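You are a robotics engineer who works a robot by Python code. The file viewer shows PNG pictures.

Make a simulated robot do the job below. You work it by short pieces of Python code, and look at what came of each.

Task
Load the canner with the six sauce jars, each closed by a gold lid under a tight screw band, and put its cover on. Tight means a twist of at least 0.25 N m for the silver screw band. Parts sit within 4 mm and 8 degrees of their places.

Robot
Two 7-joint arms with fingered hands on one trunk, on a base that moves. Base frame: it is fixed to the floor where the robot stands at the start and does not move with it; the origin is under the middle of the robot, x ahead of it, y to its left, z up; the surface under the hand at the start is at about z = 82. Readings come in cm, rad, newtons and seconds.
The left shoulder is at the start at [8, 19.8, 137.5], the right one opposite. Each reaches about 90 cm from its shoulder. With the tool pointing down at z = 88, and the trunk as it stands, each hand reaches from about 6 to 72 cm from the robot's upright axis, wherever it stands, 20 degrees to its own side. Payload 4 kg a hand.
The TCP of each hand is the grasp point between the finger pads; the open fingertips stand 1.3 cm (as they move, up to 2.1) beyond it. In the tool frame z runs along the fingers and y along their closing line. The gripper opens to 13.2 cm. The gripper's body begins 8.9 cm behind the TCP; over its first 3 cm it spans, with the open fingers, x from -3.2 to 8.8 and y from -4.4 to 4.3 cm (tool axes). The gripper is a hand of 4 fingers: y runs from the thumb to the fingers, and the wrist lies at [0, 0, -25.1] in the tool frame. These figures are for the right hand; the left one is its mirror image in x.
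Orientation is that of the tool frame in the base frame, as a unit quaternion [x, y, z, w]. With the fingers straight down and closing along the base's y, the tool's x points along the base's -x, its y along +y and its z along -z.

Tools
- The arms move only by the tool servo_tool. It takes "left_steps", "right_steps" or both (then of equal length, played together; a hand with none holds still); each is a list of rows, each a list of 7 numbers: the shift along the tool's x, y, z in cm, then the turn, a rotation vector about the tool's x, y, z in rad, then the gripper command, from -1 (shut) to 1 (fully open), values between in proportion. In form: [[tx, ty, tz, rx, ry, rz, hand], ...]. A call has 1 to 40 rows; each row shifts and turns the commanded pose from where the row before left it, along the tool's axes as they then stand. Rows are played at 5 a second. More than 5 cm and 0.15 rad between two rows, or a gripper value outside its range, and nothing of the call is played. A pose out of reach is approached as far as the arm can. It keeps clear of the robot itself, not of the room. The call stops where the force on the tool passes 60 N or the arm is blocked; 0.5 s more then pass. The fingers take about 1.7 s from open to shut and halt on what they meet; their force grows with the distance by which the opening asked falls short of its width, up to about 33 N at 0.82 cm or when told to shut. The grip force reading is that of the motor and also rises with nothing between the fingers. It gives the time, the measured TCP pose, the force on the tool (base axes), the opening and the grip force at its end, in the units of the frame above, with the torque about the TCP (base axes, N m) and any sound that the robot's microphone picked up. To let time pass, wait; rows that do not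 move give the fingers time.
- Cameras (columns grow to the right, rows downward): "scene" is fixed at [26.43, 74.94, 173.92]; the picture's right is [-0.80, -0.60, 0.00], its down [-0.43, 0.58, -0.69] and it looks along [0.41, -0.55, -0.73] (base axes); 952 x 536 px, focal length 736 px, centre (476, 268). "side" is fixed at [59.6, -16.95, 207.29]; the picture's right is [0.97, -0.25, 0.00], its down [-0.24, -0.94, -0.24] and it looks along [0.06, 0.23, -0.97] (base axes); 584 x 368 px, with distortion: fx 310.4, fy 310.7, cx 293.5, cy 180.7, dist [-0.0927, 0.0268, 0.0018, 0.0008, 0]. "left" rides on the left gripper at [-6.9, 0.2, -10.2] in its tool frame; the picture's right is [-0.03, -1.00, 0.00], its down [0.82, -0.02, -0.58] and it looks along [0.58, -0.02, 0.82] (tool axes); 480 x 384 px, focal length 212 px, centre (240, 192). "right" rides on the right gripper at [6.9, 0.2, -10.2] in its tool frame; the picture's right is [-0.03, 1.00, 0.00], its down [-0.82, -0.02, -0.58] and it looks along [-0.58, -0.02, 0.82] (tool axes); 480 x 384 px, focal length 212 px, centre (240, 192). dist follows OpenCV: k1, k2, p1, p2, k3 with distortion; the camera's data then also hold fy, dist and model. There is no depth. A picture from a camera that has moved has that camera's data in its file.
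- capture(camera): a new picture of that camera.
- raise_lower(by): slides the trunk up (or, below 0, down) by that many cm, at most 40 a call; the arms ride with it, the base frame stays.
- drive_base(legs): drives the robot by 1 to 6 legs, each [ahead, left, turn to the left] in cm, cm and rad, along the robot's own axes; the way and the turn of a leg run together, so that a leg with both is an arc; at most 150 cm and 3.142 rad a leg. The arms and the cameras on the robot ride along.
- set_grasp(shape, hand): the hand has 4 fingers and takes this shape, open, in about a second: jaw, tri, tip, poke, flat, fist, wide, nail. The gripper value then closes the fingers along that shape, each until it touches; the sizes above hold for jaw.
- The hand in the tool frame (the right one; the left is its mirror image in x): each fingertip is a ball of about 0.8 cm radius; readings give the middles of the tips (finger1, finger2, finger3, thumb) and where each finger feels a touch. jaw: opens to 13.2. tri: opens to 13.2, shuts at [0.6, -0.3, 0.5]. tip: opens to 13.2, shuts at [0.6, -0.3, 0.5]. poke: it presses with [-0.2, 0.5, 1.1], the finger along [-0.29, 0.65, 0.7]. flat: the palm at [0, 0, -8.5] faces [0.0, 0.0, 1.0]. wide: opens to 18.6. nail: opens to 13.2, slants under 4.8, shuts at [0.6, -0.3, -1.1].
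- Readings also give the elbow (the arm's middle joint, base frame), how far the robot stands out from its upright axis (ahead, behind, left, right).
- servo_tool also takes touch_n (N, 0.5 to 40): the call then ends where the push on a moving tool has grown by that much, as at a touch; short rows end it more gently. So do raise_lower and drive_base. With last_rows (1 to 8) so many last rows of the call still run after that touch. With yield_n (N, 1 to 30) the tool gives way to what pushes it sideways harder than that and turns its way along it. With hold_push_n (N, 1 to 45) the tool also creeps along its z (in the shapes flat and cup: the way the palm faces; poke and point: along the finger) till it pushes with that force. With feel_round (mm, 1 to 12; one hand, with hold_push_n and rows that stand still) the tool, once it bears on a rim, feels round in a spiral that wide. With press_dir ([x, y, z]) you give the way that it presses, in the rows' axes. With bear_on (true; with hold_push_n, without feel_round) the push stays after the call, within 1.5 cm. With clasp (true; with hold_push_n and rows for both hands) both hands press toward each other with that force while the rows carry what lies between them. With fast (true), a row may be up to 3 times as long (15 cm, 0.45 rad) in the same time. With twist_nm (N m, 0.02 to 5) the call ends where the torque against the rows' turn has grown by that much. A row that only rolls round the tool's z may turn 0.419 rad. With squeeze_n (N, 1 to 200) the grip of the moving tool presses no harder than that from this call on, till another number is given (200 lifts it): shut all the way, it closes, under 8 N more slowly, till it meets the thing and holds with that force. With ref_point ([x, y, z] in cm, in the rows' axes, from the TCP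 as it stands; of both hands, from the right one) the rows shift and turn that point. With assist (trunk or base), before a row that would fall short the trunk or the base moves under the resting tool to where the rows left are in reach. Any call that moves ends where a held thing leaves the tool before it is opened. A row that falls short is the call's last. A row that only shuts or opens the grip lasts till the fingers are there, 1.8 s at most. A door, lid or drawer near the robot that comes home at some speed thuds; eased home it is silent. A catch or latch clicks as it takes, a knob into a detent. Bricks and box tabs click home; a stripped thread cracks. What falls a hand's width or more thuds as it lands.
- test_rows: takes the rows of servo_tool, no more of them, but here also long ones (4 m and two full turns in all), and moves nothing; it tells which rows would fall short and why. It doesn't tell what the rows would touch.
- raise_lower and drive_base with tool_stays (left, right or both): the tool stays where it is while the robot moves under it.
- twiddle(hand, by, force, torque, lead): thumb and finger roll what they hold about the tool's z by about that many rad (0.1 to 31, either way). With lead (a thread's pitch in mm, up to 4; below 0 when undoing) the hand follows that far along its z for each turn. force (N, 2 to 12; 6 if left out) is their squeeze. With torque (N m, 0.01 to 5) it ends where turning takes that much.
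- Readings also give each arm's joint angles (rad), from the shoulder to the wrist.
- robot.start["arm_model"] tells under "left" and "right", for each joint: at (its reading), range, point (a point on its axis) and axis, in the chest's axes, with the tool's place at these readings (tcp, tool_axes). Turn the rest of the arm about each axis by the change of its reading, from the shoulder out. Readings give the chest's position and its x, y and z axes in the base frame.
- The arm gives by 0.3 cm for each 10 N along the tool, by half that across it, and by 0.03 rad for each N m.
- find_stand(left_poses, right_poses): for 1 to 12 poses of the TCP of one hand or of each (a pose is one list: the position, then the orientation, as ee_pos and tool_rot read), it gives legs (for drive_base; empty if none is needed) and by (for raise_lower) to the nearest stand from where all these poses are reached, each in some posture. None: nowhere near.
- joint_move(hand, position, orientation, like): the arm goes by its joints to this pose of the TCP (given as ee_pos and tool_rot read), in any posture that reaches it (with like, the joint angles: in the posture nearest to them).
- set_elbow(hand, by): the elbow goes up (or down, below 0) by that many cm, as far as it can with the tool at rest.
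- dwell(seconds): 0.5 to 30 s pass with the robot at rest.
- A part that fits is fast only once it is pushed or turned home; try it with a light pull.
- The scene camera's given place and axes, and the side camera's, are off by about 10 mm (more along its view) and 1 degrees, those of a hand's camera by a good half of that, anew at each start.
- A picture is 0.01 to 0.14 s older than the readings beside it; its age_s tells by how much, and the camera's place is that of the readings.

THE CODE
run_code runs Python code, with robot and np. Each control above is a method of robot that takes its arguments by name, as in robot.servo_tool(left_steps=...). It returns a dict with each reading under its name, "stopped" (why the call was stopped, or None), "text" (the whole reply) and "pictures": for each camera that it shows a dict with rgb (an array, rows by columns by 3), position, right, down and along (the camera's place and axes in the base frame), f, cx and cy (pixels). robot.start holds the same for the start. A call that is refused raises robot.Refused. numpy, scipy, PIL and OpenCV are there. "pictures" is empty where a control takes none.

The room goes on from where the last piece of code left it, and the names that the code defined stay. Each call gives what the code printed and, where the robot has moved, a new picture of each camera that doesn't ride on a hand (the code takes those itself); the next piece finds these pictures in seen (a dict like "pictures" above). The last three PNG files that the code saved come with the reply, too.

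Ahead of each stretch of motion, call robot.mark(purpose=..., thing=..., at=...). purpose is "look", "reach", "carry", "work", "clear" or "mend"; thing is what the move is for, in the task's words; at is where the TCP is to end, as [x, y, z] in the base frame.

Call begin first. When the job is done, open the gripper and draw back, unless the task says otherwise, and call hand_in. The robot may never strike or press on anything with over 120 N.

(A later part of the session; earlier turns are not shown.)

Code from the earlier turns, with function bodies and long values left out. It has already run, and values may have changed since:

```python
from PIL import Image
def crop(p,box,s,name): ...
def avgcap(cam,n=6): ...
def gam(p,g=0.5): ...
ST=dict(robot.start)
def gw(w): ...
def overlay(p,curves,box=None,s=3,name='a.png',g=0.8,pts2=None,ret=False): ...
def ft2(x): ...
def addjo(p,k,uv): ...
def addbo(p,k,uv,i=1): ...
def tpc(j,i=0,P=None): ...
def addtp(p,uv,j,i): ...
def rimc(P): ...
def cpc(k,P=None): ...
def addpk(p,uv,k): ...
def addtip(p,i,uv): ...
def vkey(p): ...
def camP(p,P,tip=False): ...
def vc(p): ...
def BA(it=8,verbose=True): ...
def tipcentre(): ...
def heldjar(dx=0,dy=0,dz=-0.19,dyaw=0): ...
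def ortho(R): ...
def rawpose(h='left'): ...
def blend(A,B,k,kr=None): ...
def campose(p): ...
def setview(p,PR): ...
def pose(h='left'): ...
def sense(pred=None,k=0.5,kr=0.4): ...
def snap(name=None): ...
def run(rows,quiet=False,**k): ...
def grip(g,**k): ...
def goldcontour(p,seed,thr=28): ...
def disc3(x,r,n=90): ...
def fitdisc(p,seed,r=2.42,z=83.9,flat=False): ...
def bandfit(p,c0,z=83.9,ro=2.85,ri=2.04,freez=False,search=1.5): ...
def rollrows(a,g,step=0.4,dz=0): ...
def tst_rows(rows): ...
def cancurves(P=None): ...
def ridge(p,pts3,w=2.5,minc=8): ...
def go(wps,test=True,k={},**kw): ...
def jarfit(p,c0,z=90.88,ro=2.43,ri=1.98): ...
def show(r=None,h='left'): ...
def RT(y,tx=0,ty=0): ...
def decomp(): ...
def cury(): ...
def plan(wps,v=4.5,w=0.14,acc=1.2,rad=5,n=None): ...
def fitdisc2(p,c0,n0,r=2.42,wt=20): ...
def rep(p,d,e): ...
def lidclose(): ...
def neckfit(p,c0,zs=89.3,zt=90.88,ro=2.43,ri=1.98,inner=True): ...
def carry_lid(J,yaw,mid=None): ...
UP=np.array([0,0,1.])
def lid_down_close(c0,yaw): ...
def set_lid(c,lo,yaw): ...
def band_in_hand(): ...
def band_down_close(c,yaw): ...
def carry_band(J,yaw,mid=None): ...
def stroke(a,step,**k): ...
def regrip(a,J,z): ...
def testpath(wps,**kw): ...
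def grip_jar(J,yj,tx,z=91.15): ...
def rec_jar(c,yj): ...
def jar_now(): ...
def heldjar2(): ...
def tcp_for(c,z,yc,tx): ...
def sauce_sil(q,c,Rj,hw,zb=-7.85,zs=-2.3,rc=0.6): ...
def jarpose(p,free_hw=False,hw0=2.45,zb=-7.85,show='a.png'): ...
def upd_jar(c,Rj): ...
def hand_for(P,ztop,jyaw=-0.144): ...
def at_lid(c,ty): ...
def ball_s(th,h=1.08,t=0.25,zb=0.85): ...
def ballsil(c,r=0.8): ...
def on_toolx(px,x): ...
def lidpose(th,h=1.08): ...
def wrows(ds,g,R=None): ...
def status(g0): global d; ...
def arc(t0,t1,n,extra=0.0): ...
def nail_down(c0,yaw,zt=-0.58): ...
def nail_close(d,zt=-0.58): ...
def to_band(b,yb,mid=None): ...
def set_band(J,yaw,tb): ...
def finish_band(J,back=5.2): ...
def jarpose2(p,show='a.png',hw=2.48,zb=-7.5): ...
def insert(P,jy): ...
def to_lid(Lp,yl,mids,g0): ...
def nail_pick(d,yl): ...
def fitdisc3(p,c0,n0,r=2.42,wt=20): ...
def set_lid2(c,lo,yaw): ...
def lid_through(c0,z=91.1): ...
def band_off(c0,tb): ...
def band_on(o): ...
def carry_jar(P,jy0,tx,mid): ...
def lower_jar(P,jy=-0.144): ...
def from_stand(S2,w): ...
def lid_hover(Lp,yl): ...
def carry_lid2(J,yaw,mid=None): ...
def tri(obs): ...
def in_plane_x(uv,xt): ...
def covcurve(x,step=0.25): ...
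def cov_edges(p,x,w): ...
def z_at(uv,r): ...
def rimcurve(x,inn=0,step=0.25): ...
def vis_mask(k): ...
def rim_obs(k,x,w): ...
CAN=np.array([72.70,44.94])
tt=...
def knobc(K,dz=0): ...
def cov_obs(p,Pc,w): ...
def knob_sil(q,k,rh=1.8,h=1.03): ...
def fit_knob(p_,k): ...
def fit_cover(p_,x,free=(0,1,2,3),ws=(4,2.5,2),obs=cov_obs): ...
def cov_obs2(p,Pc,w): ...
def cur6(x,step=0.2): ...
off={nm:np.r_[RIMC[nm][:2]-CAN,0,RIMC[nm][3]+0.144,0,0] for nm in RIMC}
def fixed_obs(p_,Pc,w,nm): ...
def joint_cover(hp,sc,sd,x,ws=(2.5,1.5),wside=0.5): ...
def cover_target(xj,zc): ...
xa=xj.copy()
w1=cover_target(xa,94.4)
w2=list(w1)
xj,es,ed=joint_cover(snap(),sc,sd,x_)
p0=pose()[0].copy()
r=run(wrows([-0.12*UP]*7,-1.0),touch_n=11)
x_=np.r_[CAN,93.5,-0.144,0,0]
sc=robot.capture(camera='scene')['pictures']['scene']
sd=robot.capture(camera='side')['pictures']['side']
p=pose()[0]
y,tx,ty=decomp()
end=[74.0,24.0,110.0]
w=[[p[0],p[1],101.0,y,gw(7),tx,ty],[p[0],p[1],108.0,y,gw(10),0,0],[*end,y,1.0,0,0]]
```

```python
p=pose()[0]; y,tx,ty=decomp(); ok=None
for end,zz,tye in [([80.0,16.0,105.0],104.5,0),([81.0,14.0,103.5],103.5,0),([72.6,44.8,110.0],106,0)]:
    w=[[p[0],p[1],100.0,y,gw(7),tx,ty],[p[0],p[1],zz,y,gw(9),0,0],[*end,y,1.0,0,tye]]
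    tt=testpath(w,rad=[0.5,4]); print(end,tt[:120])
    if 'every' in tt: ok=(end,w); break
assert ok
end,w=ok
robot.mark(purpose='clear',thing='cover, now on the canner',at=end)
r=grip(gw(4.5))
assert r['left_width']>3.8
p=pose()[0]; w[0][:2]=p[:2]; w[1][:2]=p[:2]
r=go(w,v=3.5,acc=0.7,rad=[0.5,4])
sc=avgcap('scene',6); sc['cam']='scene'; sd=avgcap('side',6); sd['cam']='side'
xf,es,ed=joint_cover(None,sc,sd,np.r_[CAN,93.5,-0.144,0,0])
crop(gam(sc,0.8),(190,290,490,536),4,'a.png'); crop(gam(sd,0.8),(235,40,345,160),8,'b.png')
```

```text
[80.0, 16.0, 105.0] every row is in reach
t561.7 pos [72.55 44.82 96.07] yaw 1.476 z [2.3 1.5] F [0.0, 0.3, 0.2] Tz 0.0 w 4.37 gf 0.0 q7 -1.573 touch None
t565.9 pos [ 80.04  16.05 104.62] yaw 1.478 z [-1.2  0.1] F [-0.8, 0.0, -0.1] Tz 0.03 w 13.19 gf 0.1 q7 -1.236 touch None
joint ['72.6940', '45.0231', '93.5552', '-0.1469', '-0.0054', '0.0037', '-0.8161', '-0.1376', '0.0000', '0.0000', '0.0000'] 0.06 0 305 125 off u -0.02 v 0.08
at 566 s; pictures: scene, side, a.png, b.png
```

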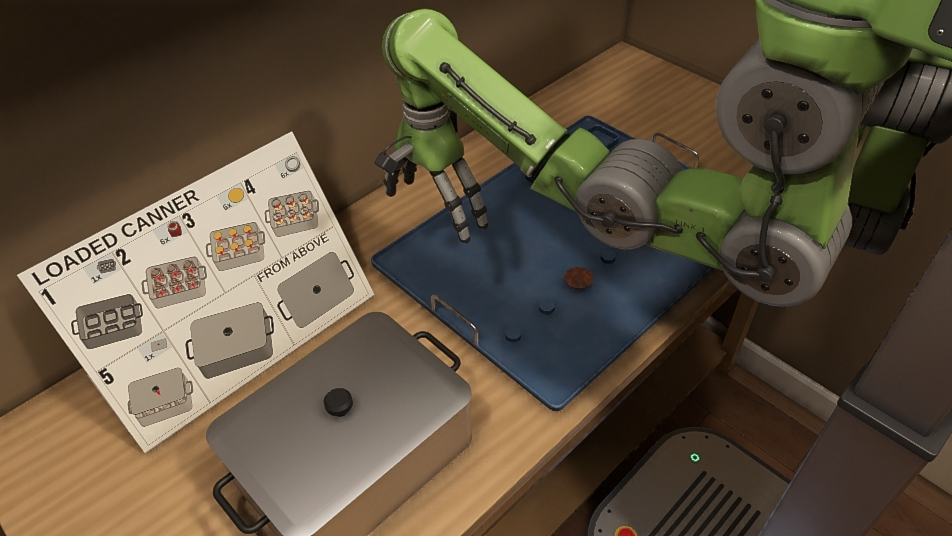

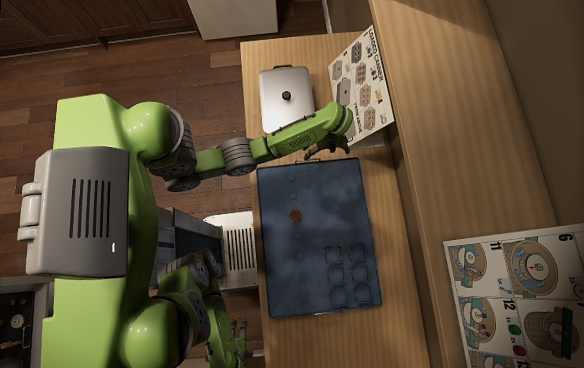

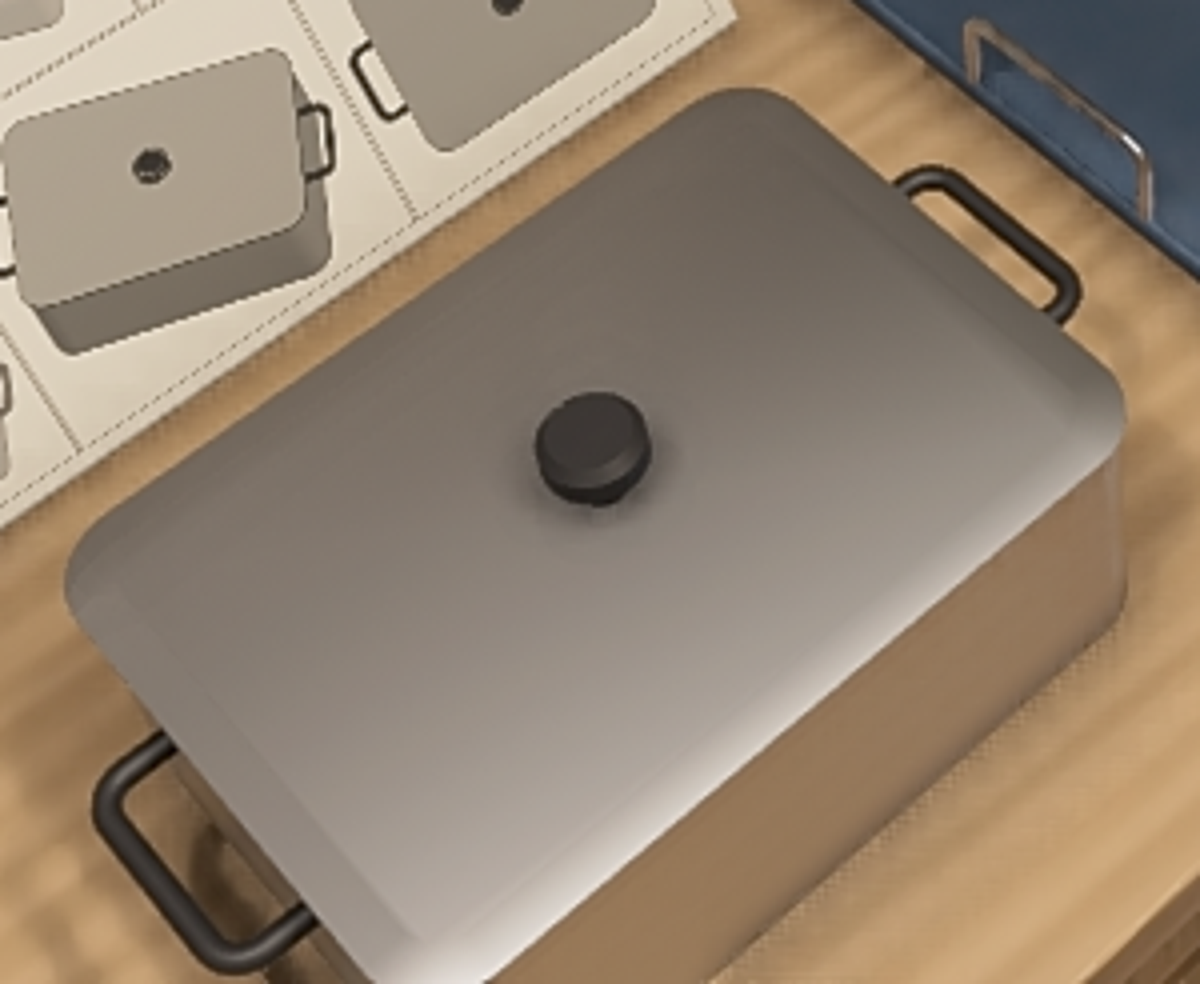

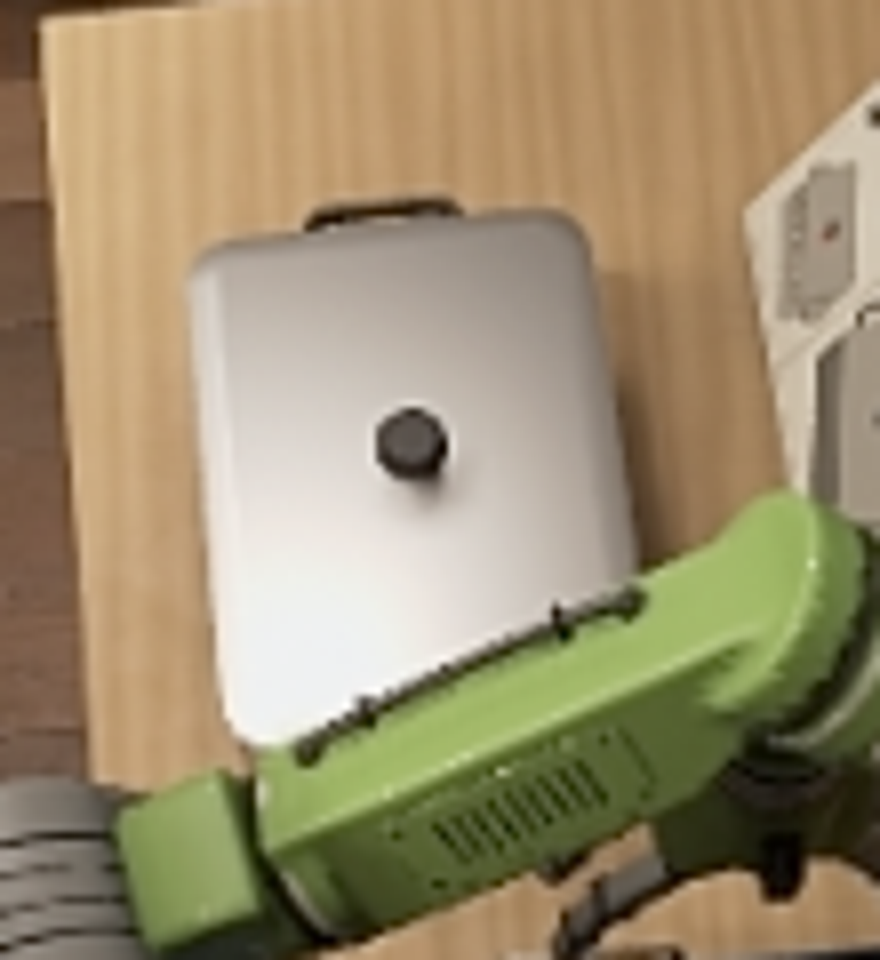

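```python
s0=robot.start['pictures']['scene']['rgb']
bl=(0.5*s0.astype(float)+0.5*sc['rgb']).astype(np.uint8)
Image.fromarray(np.vstack([gam(s0,0.8),gam(bl,0.8)])).resize((1428,1608),Image.BICUBIC).save('a.png')
print(ST['left_width'],ST['right_width'],ST.get('right_force'))
```

```text
13.19 13.2 [0.6, -0.8, 0.2]
at 566 s; pictures: a.png
```

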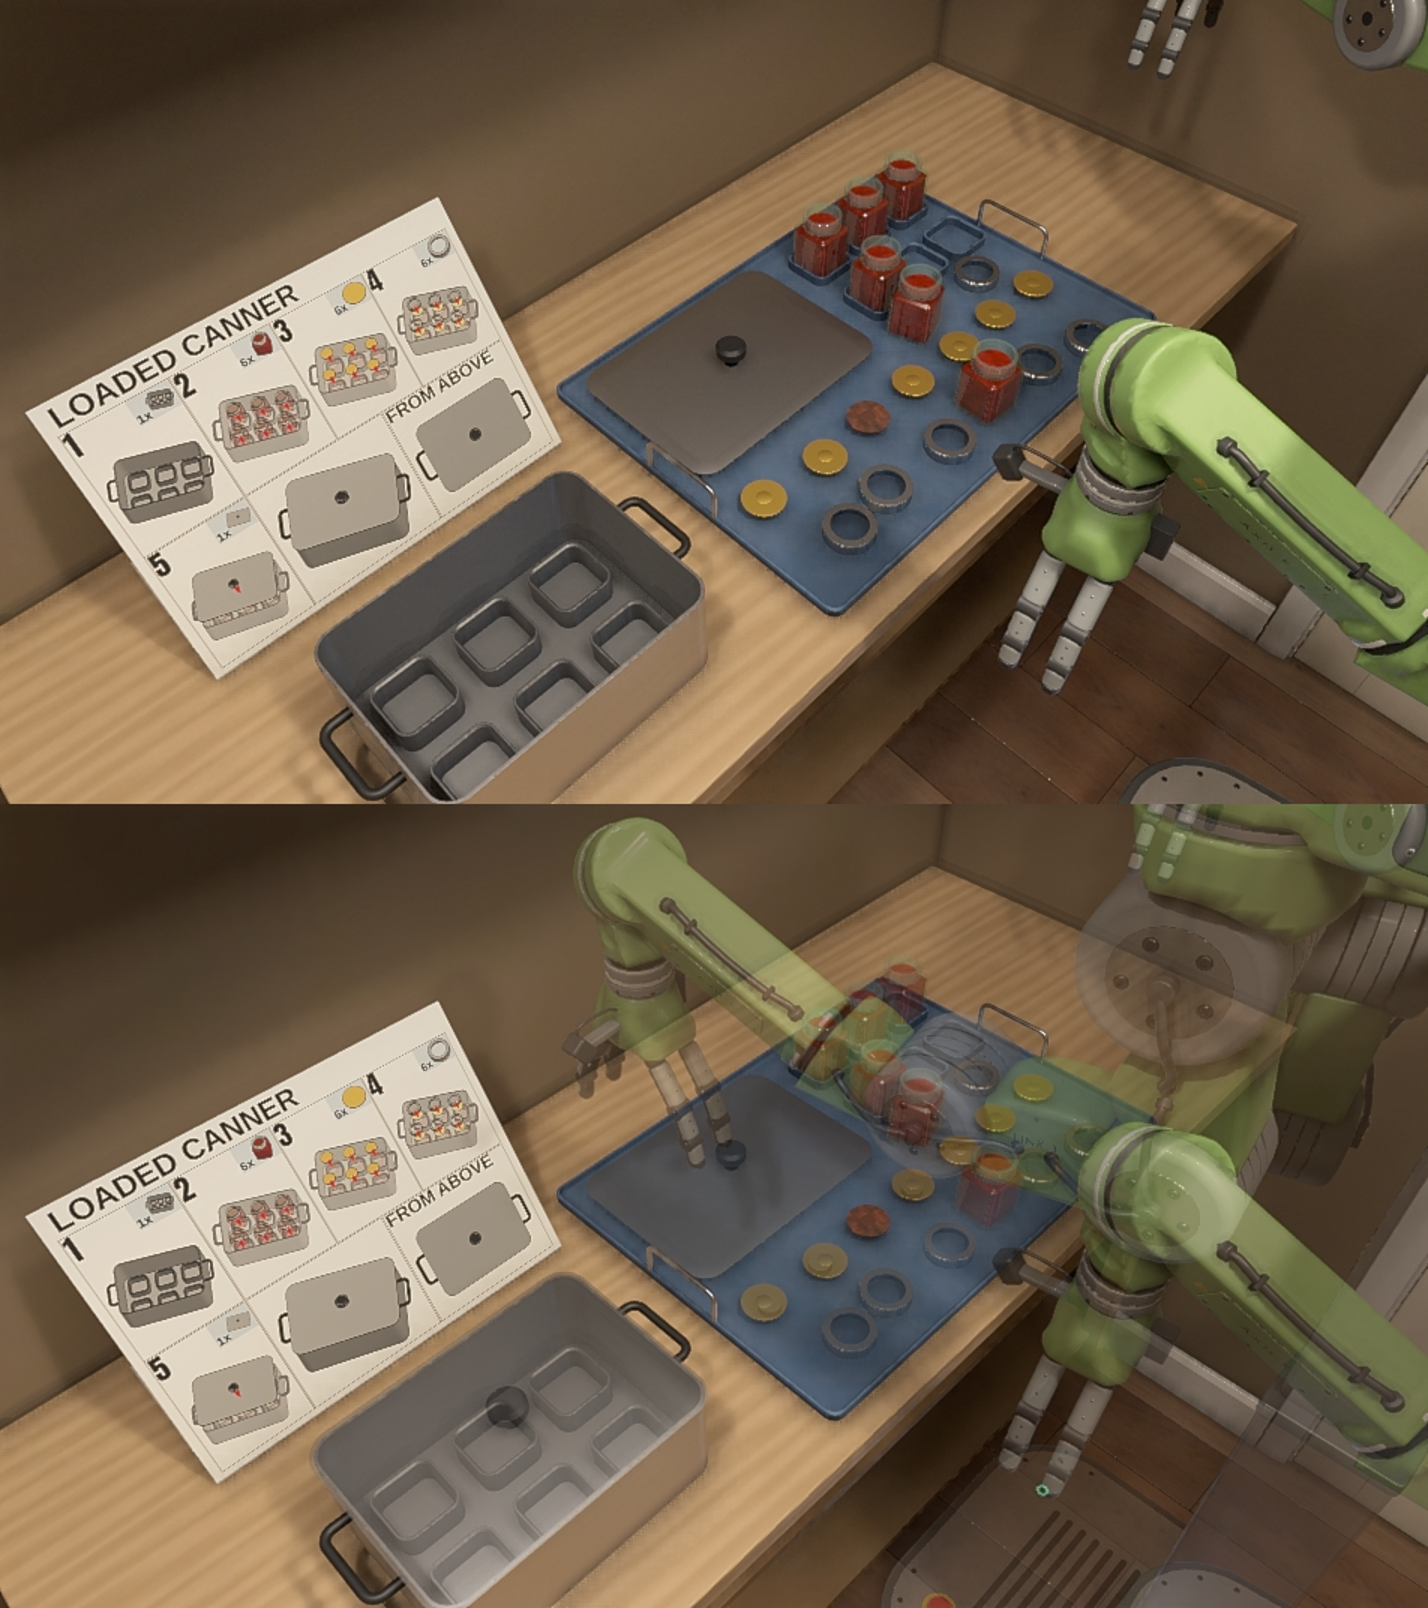

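Request:
hand_in()

```text
Handed in.
```

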